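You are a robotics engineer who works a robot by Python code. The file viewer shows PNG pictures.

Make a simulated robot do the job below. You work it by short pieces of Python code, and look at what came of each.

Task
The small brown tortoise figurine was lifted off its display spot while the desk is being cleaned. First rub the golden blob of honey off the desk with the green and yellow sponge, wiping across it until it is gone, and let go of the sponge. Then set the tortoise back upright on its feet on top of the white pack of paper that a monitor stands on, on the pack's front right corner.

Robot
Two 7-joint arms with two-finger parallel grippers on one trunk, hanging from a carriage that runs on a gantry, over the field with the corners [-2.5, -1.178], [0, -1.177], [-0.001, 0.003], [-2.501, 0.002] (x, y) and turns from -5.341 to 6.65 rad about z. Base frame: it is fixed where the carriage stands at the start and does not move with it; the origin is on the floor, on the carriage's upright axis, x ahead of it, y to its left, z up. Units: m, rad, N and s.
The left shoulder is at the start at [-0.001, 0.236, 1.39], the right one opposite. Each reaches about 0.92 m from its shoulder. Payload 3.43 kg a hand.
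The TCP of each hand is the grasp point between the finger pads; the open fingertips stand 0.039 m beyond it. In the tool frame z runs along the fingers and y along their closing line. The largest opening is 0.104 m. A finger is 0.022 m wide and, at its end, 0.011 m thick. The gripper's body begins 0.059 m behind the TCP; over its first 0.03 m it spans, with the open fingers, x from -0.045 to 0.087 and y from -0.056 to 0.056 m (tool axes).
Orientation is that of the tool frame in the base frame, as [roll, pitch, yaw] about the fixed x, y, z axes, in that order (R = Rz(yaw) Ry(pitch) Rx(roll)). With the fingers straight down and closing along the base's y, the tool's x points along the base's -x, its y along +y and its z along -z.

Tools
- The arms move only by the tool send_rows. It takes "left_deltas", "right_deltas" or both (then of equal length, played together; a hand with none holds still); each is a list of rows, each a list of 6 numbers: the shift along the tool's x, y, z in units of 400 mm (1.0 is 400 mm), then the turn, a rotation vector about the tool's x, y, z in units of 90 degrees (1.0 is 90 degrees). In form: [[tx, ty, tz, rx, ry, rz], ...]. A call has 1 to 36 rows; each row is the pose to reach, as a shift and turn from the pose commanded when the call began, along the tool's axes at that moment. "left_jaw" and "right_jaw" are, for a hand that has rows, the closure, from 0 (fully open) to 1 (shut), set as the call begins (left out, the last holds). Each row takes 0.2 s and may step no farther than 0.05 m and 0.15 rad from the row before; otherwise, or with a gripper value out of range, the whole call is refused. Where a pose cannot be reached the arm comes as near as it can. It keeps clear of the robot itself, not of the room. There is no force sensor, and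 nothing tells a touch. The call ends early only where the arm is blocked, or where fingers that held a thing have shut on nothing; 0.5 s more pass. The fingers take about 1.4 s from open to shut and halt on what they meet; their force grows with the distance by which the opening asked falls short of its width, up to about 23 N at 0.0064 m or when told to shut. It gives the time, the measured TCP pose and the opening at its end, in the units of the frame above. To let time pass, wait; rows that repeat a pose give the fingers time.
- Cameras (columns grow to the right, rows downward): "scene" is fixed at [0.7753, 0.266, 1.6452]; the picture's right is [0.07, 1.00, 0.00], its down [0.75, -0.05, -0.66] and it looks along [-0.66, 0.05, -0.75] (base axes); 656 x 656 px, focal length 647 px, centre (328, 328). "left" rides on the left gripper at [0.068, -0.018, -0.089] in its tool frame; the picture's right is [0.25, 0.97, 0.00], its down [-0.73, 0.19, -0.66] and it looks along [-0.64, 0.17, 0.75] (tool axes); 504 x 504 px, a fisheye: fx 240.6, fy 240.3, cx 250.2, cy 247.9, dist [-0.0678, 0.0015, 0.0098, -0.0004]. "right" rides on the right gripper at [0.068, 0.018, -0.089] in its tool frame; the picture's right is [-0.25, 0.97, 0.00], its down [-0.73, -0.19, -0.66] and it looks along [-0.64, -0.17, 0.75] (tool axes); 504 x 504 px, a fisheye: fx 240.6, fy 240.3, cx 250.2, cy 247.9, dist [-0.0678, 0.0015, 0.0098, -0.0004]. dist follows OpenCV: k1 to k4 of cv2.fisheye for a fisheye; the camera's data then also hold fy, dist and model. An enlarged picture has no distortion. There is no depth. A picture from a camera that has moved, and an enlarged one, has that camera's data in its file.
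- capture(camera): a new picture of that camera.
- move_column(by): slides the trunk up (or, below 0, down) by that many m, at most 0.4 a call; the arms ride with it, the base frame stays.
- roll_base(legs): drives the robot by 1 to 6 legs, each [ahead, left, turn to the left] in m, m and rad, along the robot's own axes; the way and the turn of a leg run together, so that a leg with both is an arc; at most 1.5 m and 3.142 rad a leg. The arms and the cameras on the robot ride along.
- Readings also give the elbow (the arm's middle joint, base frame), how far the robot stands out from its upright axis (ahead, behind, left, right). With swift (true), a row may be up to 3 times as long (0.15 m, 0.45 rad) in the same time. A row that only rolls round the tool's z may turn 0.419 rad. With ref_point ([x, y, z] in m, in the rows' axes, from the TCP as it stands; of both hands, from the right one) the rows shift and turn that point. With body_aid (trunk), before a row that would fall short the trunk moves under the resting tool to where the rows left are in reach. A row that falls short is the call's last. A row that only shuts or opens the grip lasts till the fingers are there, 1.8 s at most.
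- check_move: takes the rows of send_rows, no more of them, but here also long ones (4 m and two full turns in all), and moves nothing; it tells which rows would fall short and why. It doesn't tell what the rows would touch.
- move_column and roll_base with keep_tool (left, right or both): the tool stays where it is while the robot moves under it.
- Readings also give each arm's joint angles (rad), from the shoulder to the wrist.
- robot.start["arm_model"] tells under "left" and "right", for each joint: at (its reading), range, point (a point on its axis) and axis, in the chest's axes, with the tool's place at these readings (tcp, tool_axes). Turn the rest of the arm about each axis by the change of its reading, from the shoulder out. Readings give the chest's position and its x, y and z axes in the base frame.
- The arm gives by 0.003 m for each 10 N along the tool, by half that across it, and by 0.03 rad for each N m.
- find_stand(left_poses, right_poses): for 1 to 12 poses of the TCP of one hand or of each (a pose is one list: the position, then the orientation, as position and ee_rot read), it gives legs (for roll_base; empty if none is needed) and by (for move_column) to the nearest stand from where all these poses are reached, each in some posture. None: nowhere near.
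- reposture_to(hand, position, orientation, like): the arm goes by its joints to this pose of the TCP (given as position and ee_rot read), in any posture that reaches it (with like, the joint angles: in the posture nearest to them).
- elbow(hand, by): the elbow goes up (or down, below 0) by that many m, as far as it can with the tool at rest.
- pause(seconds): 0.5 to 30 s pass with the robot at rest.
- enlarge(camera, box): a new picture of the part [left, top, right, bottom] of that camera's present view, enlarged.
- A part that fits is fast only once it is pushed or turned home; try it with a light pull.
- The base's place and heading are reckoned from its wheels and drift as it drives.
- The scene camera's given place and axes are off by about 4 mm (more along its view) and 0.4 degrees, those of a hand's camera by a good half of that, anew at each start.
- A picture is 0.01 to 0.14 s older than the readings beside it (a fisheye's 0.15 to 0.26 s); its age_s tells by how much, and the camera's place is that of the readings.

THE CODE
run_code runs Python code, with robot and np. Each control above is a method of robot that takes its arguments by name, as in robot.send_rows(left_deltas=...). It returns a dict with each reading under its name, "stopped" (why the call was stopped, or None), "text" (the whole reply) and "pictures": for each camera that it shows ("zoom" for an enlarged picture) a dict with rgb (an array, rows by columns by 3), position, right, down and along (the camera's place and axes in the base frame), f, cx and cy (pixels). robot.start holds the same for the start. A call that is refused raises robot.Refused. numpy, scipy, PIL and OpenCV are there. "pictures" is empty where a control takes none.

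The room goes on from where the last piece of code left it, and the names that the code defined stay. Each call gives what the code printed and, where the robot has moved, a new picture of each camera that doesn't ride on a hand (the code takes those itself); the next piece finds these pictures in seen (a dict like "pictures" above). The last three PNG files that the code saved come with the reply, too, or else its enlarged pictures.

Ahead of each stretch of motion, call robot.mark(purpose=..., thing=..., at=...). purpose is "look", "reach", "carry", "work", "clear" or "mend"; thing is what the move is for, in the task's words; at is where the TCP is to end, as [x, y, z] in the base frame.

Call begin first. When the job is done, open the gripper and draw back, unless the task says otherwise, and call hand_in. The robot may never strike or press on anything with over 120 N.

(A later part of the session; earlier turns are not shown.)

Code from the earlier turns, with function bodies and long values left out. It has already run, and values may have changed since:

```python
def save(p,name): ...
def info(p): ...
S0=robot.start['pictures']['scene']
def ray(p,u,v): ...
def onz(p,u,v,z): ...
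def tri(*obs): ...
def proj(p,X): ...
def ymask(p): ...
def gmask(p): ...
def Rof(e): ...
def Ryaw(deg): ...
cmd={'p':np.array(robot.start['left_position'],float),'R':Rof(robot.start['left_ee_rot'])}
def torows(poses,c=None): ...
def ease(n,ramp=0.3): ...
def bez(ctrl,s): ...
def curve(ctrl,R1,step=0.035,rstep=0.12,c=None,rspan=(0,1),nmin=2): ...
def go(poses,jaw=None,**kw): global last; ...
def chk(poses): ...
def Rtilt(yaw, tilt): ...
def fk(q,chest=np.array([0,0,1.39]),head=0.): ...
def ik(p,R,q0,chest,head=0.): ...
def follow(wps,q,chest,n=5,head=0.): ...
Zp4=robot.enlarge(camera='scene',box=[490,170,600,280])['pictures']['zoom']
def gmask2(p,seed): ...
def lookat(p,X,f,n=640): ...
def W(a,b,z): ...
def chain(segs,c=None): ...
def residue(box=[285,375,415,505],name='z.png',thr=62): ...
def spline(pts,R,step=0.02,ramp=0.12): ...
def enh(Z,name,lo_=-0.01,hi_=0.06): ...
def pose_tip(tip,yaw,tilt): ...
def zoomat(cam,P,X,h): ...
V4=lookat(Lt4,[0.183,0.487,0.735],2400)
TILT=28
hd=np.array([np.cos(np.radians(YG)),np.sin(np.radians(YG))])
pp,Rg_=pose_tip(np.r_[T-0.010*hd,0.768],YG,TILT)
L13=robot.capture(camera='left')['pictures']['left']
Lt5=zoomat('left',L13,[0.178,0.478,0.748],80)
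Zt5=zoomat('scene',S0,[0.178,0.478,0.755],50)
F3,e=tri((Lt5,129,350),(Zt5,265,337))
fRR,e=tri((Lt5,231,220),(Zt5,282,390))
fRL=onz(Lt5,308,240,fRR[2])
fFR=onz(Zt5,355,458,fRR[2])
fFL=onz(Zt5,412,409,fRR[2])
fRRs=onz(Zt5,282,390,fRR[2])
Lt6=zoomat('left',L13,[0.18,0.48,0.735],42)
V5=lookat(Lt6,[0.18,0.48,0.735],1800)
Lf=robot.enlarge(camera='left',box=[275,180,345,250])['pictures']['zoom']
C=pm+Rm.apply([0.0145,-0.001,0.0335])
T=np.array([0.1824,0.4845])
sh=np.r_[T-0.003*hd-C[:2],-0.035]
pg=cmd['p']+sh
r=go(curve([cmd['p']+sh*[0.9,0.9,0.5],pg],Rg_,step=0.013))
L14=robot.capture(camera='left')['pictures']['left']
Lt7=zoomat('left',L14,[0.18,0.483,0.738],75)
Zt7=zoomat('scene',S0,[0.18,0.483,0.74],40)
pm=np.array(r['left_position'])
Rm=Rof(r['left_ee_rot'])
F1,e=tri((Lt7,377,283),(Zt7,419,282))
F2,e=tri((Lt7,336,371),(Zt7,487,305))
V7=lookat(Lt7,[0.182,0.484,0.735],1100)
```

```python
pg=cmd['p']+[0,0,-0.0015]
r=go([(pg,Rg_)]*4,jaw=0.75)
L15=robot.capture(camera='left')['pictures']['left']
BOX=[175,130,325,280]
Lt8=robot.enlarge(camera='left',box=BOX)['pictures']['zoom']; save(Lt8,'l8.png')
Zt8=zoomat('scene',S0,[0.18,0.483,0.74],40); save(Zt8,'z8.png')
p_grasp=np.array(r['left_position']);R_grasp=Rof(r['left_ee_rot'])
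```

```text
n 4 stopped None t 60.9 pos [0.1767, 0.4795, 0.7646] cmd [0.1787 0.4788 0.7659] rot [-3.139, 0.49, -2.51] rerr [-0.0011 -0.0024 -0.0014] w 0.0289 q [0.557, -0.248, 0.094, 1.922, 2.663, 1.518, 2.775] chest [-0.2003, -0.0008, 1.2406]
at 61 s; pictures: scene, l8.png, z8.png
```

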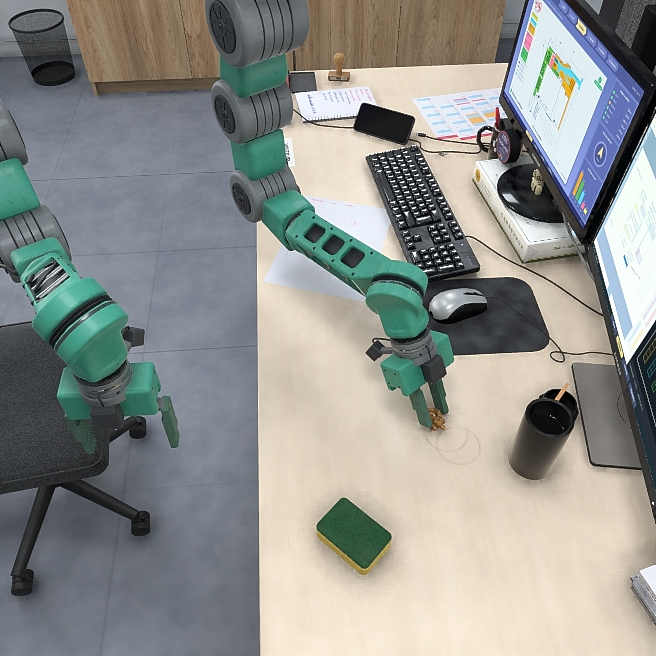

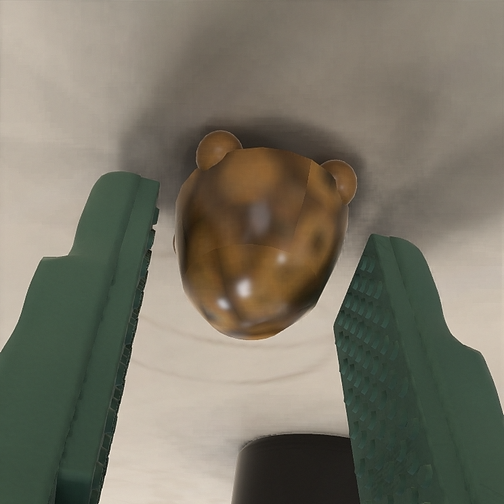

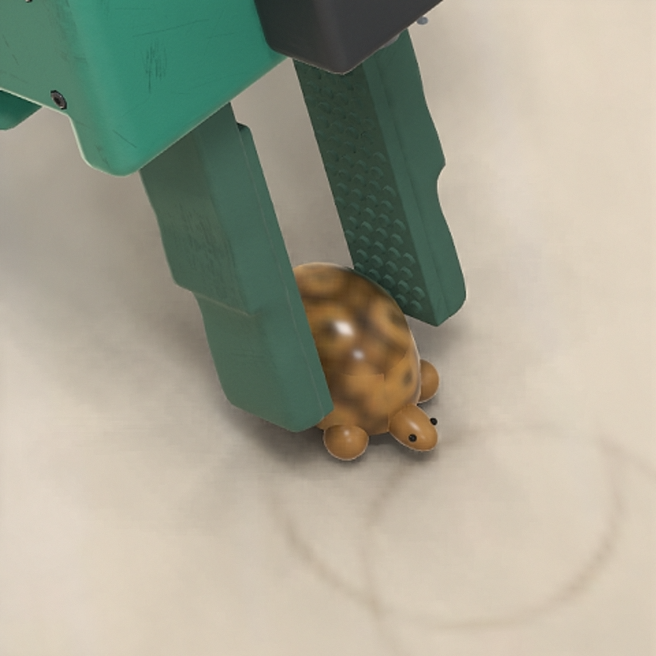

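```python
rr=robot.enlarge(camera='left',box=BOX); Lt8=rr['pictures']['zoom']; save(Lt8,'l8.png'); print(rr['text'])
Zt8=zoomat('scene',S0,[0.18,0.483,0.74],40); save(Zt8,'z8.png')
print({k:v for k,v in rr.items() if k not in('pictures','text')})
```

```text
2.88 times; it has an f, cx and cy of its own
{'stopped': None, '2.88 times; it has an f, cx and cy of its own': ''}
at 61 s; pictures: l8.png, z8.png
```

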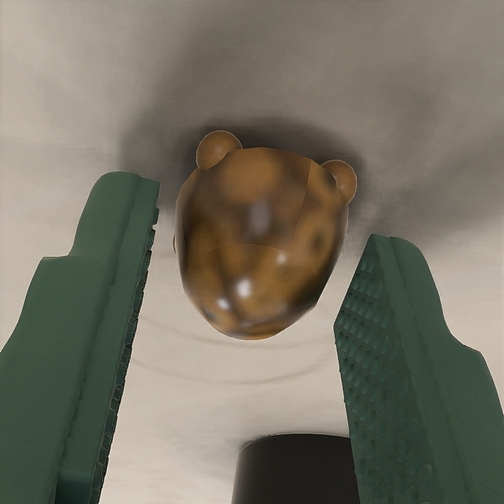

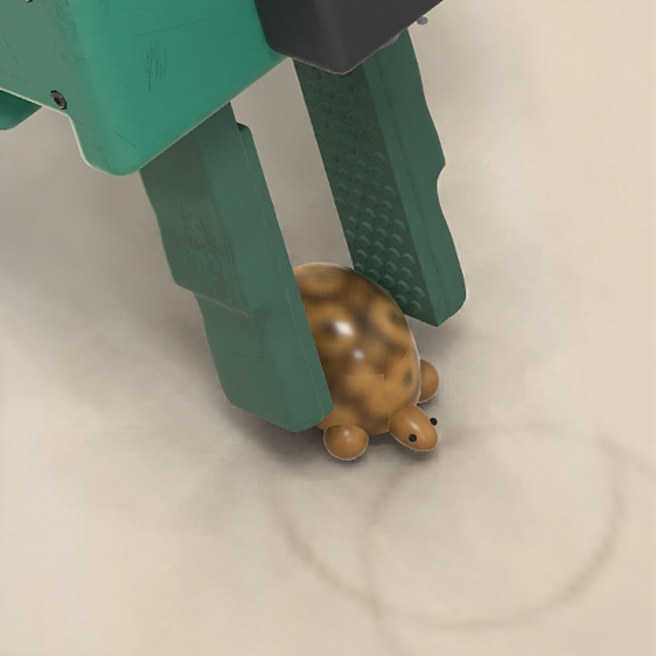

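```python
robot.mark(purpose='carry',thing='small brown tortoise figurine',at=[-0.222,0.76,0.815])
r=go(curve([cmd['p']+[0,0,0.035],cmd['p']+[-0.015,0.004,0.055]],Rg_,step=0.017))
Lt9=robot.enlarge(camera='left',box=BOX)['pictures']['zoom']; save(Lt9,'l9.png')
Zt9=zoomat('scene',S0,[0.165,0.487,0.795],40); save(Zt9,'z9.png')
```

```text
n 5 stopped None t 62.4 pos [0.1623, 0.4843, 0.8211] cmd [0.1637 0.4828 0.8209] rot [-3.139, 0.49, -2.51] rerr [-0.0011 -0.0024 -0.0014] w 0.0289 q [0.59, -0.288, 0.166, 2.032, 2.604, 1.703, 2.662] chest [-0.2002, -0.0008, 1.2406]
at 62 s; pictures: scene, l9.png, z9.png
```

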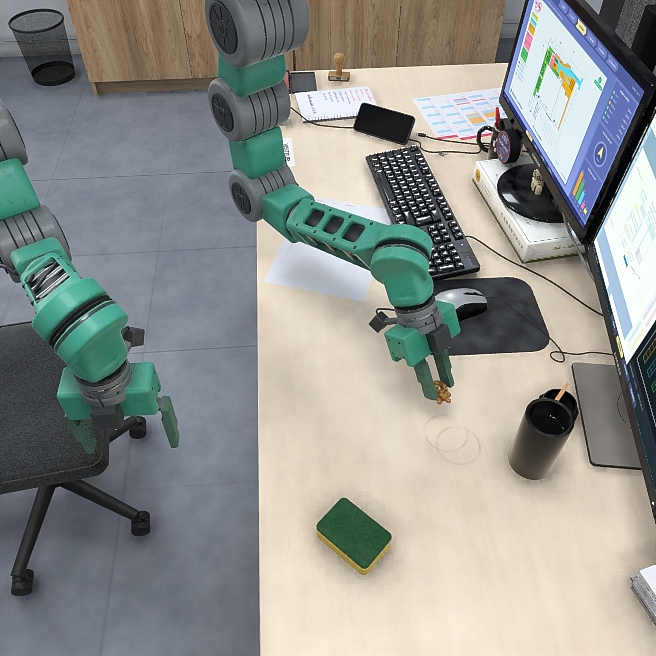

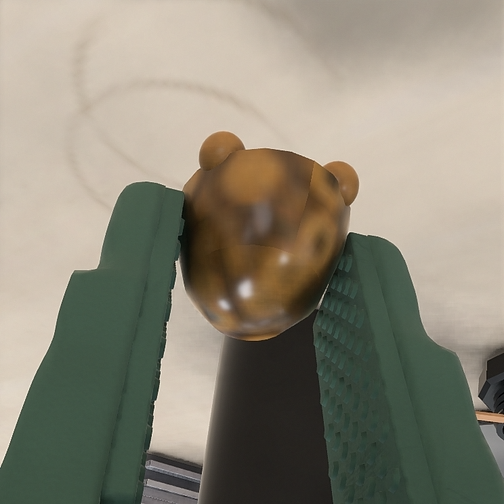

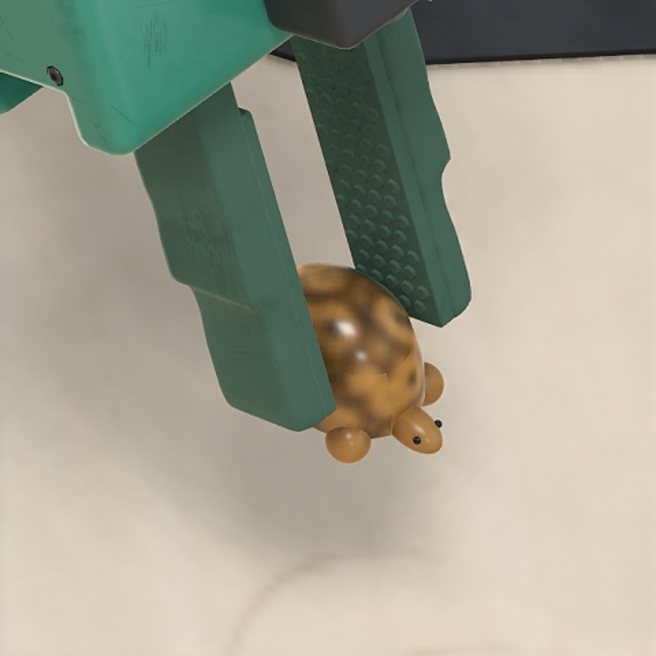

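```python
YP=96.0; Rp_=Rtilt(YP,-TILT); hp=np.array([np.cos(np.radians(YP)),np.sin(np.radians(YP))])
pre=np.array([-0.216,0.705,0.842])
ps=curve([[0.02,0.52,0.855],[-0.19,0.57,0.85],pre],Rp_,step=0.036)
print(len(ps),robot.check_move(left_deltas=torows(ps+[(np.array([-0.222,0.762,0.83]),Rp_),(np.array([-0.222,0.762,0.813]),Rp_)]))['text'])
robot.mark(purpose='carry',thing='small brown tortoise figurine',at=[-0.222,0.762,0.815])
r=go(ps)
L16=robot.capture(camera='left')['pictures']['left']; save(L16,'L16.png')
Lp1=robot.enlarge(camera='left',box=[140,110,360,330])['pictures']['zoom']; save(Lp1,'lp1.png')
Zp5=robot.enlarge(camera='scene',box=[490,170,600,280])['pictures']['zoom']; save(Zp5,'zp5.png')
```

```text
19 every row is in reach
n 19 stopped None t 66.6 pos [-0.2173, 0.7039, 0.8403] cmd [-0.216  0.705  0.842] rot [-3.136, 0.494, -1.462] rerr [ 0.0058 -0.0043  0.0014] w 0.0289 q [1.59, -0.209, 0.222, 1.95, 2.555, 1.773, 2.674] chest [-0.2003, -0.0011, 1.2406]
at 67 s; pictures: scene, L16.png, lp1.png, zp5.png
```

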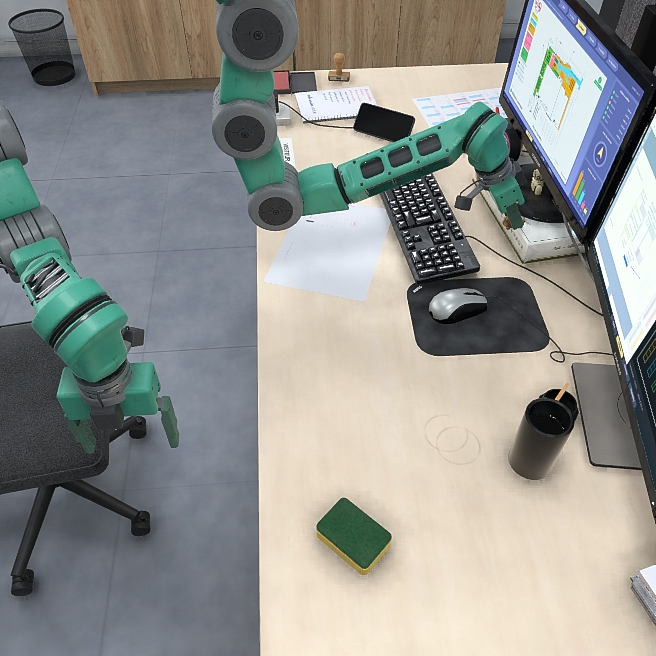

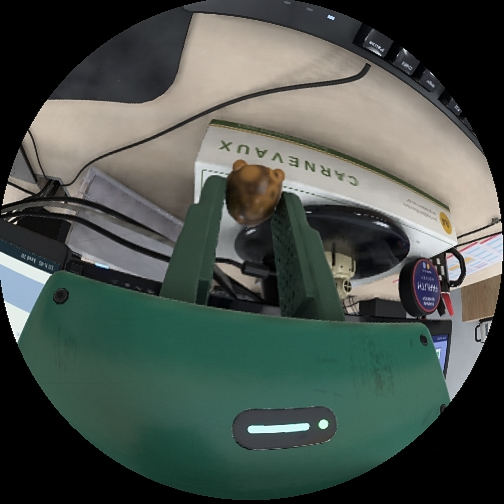

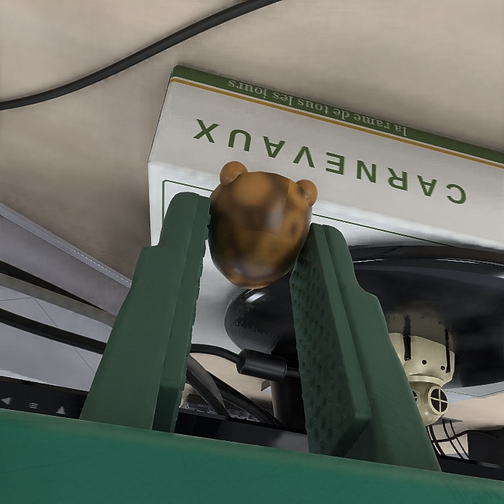

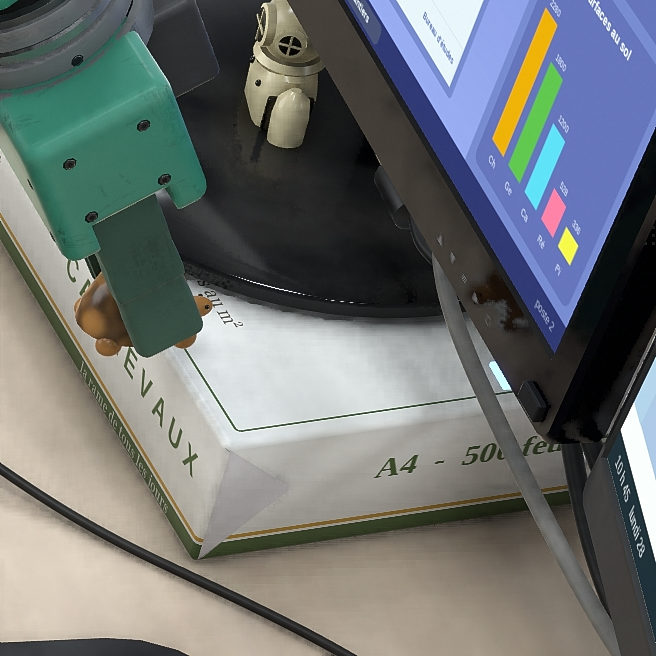

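```python
pm=np.array(r['left_position']);Rm=Rof(r['left_ee_rot'])
Bc,e=tri((Lp1,176,66),(Zp5,199,559)); print('bottom corner',Bc,e)
Tc,e=tri((Lp1,148,161),(Zp5,229,449)); print('top corner',Tc,e)
Lc,e=tri((Lp1,163,180),(Zp5,240,430)); print('line corner',Lc,e)
ft,e=tri((Lp1,232,173),(Zp5,107,346)); print('foot RR',ft,e,'tool',Rm.inv().apply(ft-pm),'at grasp',R_grasp.inv().apply(np.array([0.1793,0.4672,0.729])-p_grasp))
Mi,e=tri((Lp1,34,406),(Zp5,464,276)); print('icon',Mi,e, tri((Lp1,62,410),(Zp5,440,240)))
print('disc base edge (scene)',[onz(Zp4,a,b,Lc[2])[:2] for a,b in [(110,235),(160,264),(210,286),(260,303),(330,317)]])
print('disc edge (hand)',[onz(Lp1,a,b,Lc[2]+0.001)[:2] for a,b in [(225,318),(232,300),(245,288),(355,246),(420,246)]])
print('eye',onz(Zp5,207,307,ft[2]+0.006),'footFR',onz(Zp5,184,339,ft[2]))
Lp2=robot.enlarge(camera='left',box=BOX)['pictures']['zoom']; save(Lp2,'lp2.png')
Lp3=robot.enlarge(camera='left',box=[60,180,220,340])['pictures']['zoom']; save(Lp3,'lp3.png')
```

```text
bottom corner [-0.1808  0.7373  0.7317] [0.0025, 0.0025]
top corner [-0.1804  0.7364  0.7819] [0.0024, 0.0024]
line corner [-0.1871  0.7416  0.784 ] [0.0025, 0.0025]
foot RR [-0.2044  0.6955  0.8095] [0.0018, 0.0018] tool [ 0.0231 -0.0117  0.0225] at grasp [ 0.0213 -0.0114  0.029 ]
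icon [-0.1607  0.7878  0.8677] [0.0023, 0.0023] (array([-0.1728,  0.7828,  0.8699]), [0.0046, 0.0046])
disc base edge (scene) [array([-0.297 ,  0.7272]), array([-0.2796,  0.7406]), array([-0.2663,  0.7549]), array([-0.2558,  0.7698]), array([-0.2465,  0.792 ])]
disc edge (hand) [array([-0.2416,  0.8505]), array([-0.2378,  0.8216]), array([-0.2396,  0.8027]), array([-0.2679,  0.7392]), array([-0.2901,  0.7262])]
eye [-0.2173  0.733   0.8155] footFR [-0.2084  0.724   0.8095]
at 67 s; pictures: lp2.png, lp3.png
```

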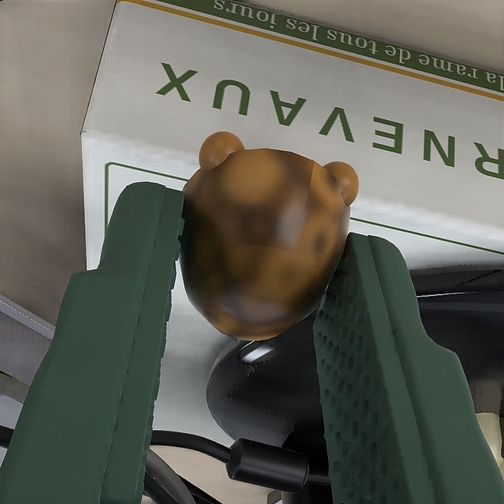

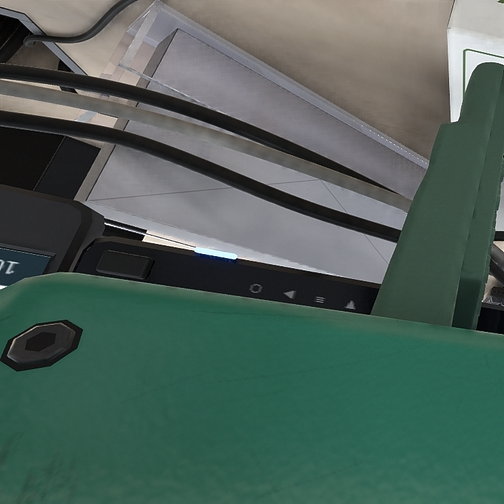

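```python
print('ferrite',tri((Lp1,250,362),(Zp5,395,205)))
ex=np.array([0.9914,0.1305]);ey=np.array([-0.1305,0.9914])
Tn=ft[:2]+0.0127*hp+0.0122*np.array([-hp[1],hp[0]])
Tt=Tc[:2]-0.026*ex+0.028*ey
pl=np.r_[pm[:2]+Tt-Tn,0.8180]; print(Tn,Tt,pl)
robot.mark(purpose='carry',thing='small brown tortoise figurine',at=list(map(float,pl)))
r=go(curve([np.r_[pl[:2]-0.008*hp,0.840],np.r_[pl[:2],0.838],pl],Rp_,step=0.012))
Lp4=robot.enlarge(camera='left',box=[160,110,340,290])['pictures']['zoom']; save(Lp4,'lp4.png')
Zp6=robot.enlarge(camera='scene',box=[490,170,600,280])['pictures']['zoom']; save(Zp6,'zp6.png')
```

```text
ferrite (array([-0.2497,  0.8045,  0.8263]), [0.0024, 0.0024])
[-0.2179  0.7069] [-0.2098  0.7608] [-0.2092  0.7578  0.818 ]
n 8 stopped None t 68.4 pos [-0.2115, 0.759, 0.8175] cmd [-0.2092  0.7578  0.818 ] rot [-3.137, 0.494, -1.463] rerr [ 0.0057 -0.0035  0.0009] w 0.0289 q [1.571, -0.044, 0.187, 1.751, 2.585, 1.681, 2.735] chest [-0.2003, -0.0008, 1.2407]
at 68 s; pictures: scene, lp4.png, zp6.png
```

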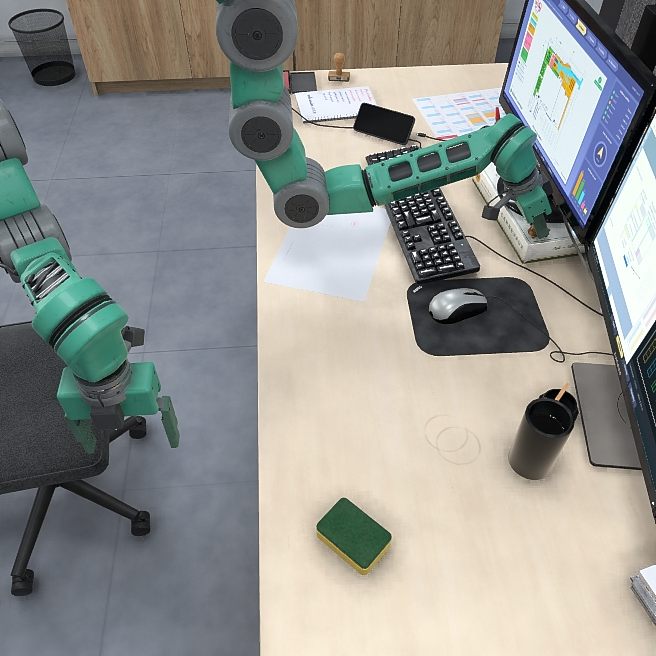

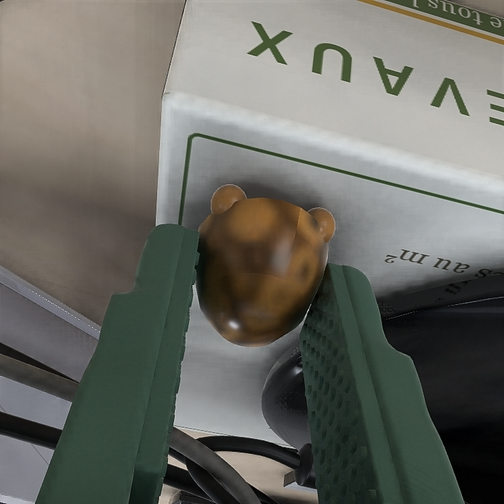

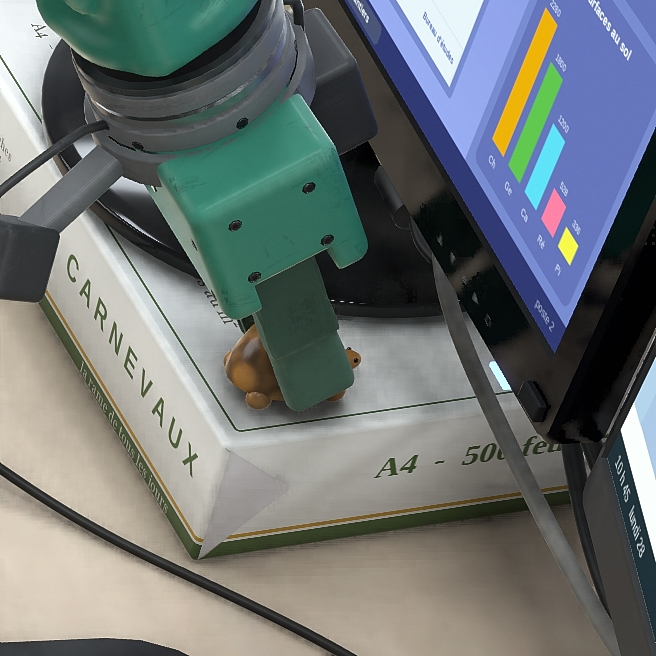

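```python
print('line',tri((Lp4,192,135),(Zp6,240,430)))
print('corner',tri((Lp4,162,96),(Zp6,229,449)))
print('foot',tri((Lp4,228,201),(Zp6,258,399)))
Lp5=robot.enlarge(camera='left',box=BOX)['pictures']['zoom']; save(Lp5,'lp5.png')
```

```text
line (array([-0.1888,  0.7423,  0.7832]), [0.0021, 0.0021])
corner (array([-0.1816,  0.737 ,  0.7818]), [0.0017, 0.0017])
foot (array([-0.1996,  0.7511,  0.7874]), [0.0016, 0.0016])
at 68 s; pictures: lp5.png
```

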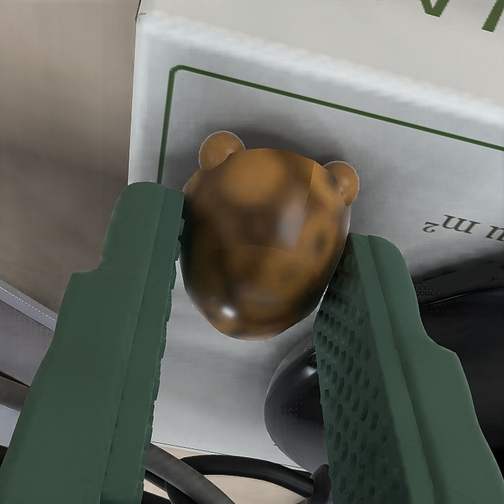

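```python
pl2=cmd['p']+[0,0,-0.0013]
r=go([(pl2,Rp_)])
robot.mark(purpose='clear',thing='small brown tortoise figurine',at=[-0.195,0.61,0.89])
r=go([(pl2,Rp_)],jaw=0.53)
Lp5=robot.enlarge(camera='left',box=BOX)['pictures']['zoom']; save(Lp5,'lp5.png')
Zp6=robot.enlarge(camera='scene',box=[490,170,600,280])['pictures']['zoom']; save(Zp6,'zp6.png')
```

```text
n 1 stopped None t 68.7 pos [-0.2115, 0.7592, 0.8174] cmd [-0.2092  0.7578  0.8167] rot [-3.134, 0.494, -1.464] rerr [ 0.006  -0.0061 -0.0015] w 0.0289 q [1.571, -0.044, 0.187, 1.751, 2.585, 1.679, 2.735] chest [-0.2003, -0.0006, 1.2407]
n 1 stopped None t 69.7 pos [-0.211, 0.7582, 0.8165] cmd [-0.2092  0.7578  0.8167] rot [-3.139, 0.487, -1.463] rerr [-0.0014 -0.0025  0.0019] w 0.0483 q [1.571, -0.042, 0.185, 1.745, 2.583, 1.682, 2.733] chest [-0.2003, -0.0007, 1.2406]
at 70 s; pictures: scene, lp5.png, zp6.png
```

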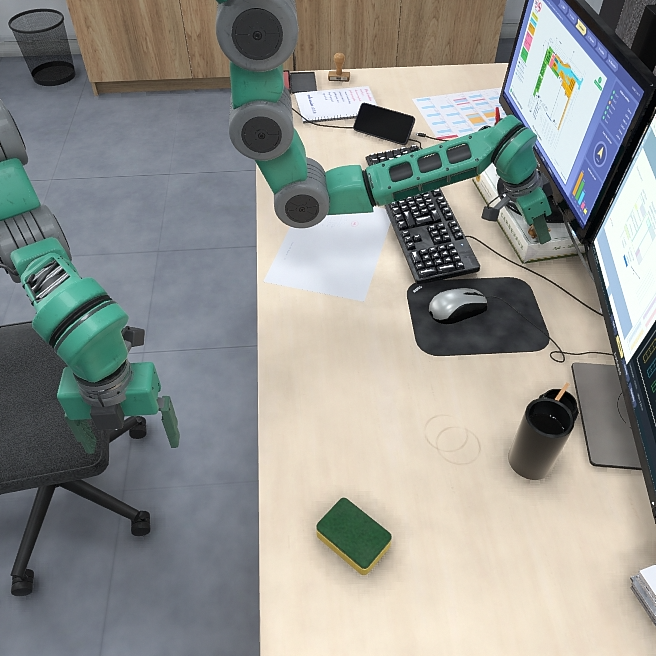

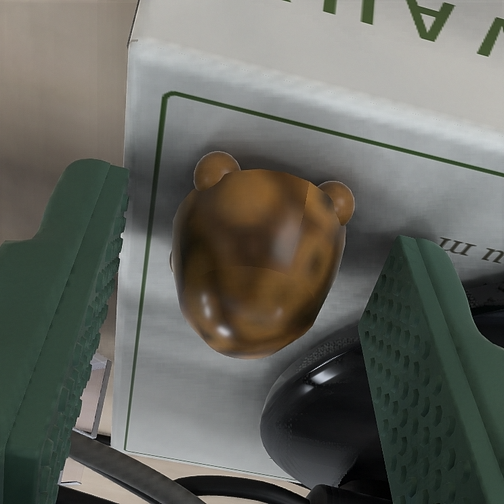

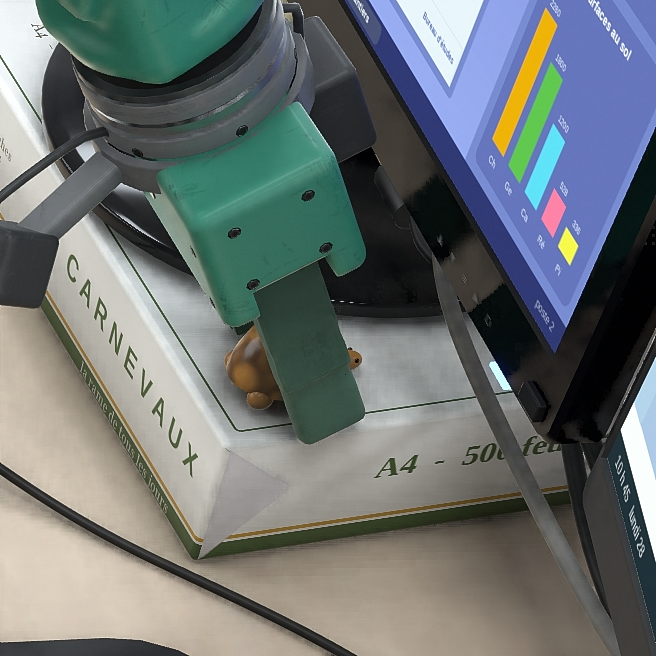

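```python
zt=Rp_.apply([0,0,1]); end=np.array([-0.195,0.61,0.89])
ps=curve([cmd['p']-0.075*zt,end],Rp_,step=0.028)
print(len(ps),robot.check_move(left_deltas=torows(ps))['text'],[np.round(p,3) for p,_ in ps[:5]])
robot.mark(purpose='clear',thing='small brown tortoise figurine',at=list(map(float,end)))
r=go(ps[:4]); r=go(ps[4:],jaw=0)
Zf=robot.enlarge(camera='scene',box=[440,90,620,270])['pictures']['zoom']; save(Zf,'zf.png')
Lf=robot.capture(camera='left')['pictures']['left']
Lf2=zoomat('left',Lf,[-0.21,0.765,0.79],50); save(lookat(Lf2,[-0.21,0.765,0.79],1500),'lf.png')
Zd=robot.enlarge(camera='scene',box=[255,350,495,590])['pictures']['zoom']; save(Zd,'zd.png')
```

```text
9 every row is in reach [array([-0.209,  0.755,  0.821]), array([-0.208,  0.747,  0.834]), array([-0.206,  0.729,  0.852]), array([-0.204,  0.706,  0.867]), array([-0.202,  0.681,  0.877])]
n 4 stopped None t 71.0 pos [-0.2056, 0.7077, 0.8697] cmd [-0.2041  0.7062  0.8667] rot [-3.137, 0.487, -1.466] rerr [-0.0013 -0.0042 -0.0021] w 0.0483 q [1.557, -0.195, 0.269, 1.958, 2.489, 1.878, 2.649] chest [-0.2003, -0.0009, 1.2406]
n 5 stopped None t 72.4 pos [-0.1956, 0.6108, 0.8906] cmd [-0.195  0.61   0.89 ] rot [-3.139, 0.487, -1.465] rerr [-0.0014 -0.0025 -0.0001] w 0.1039 q [1.513, -0.492, 0.291, 2.274, 2.436, 1.941, 2.655] chest [-0.2003, -0.0007, 1.2406]
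at 72 s; pictures: scene, zf.png, lf.png, zd.png
```

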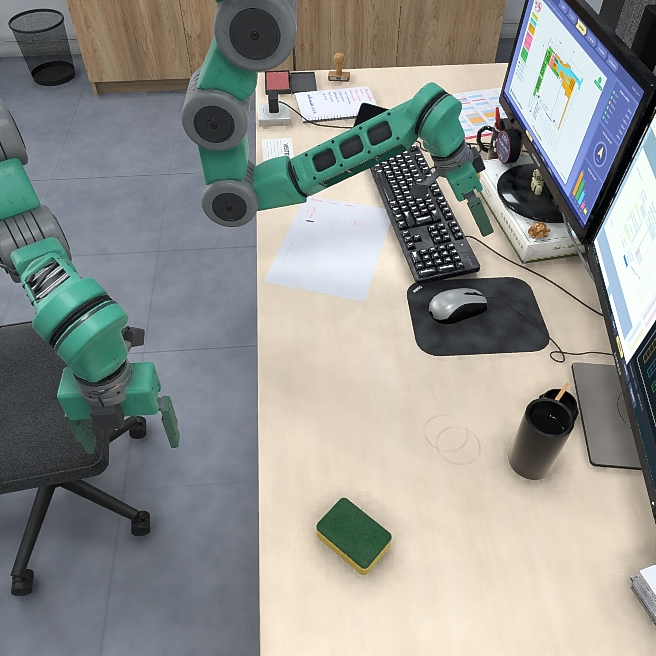

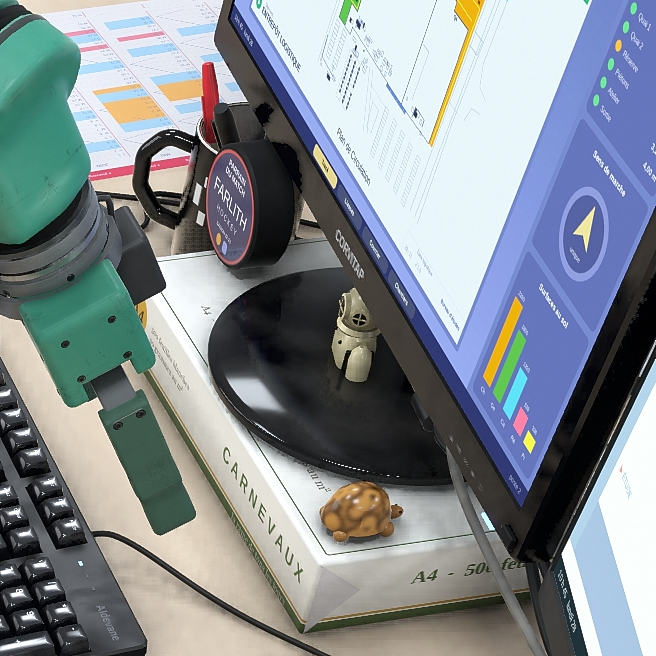

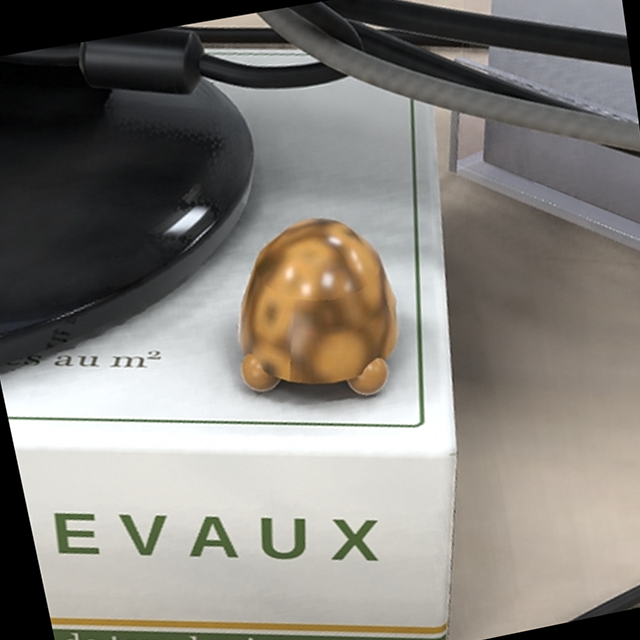

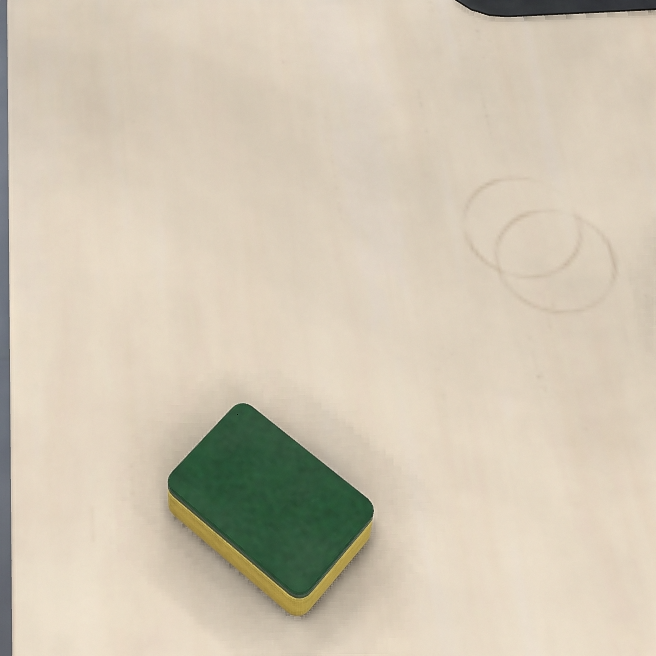

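Request:
hand_in()

```text
Handed in.
```

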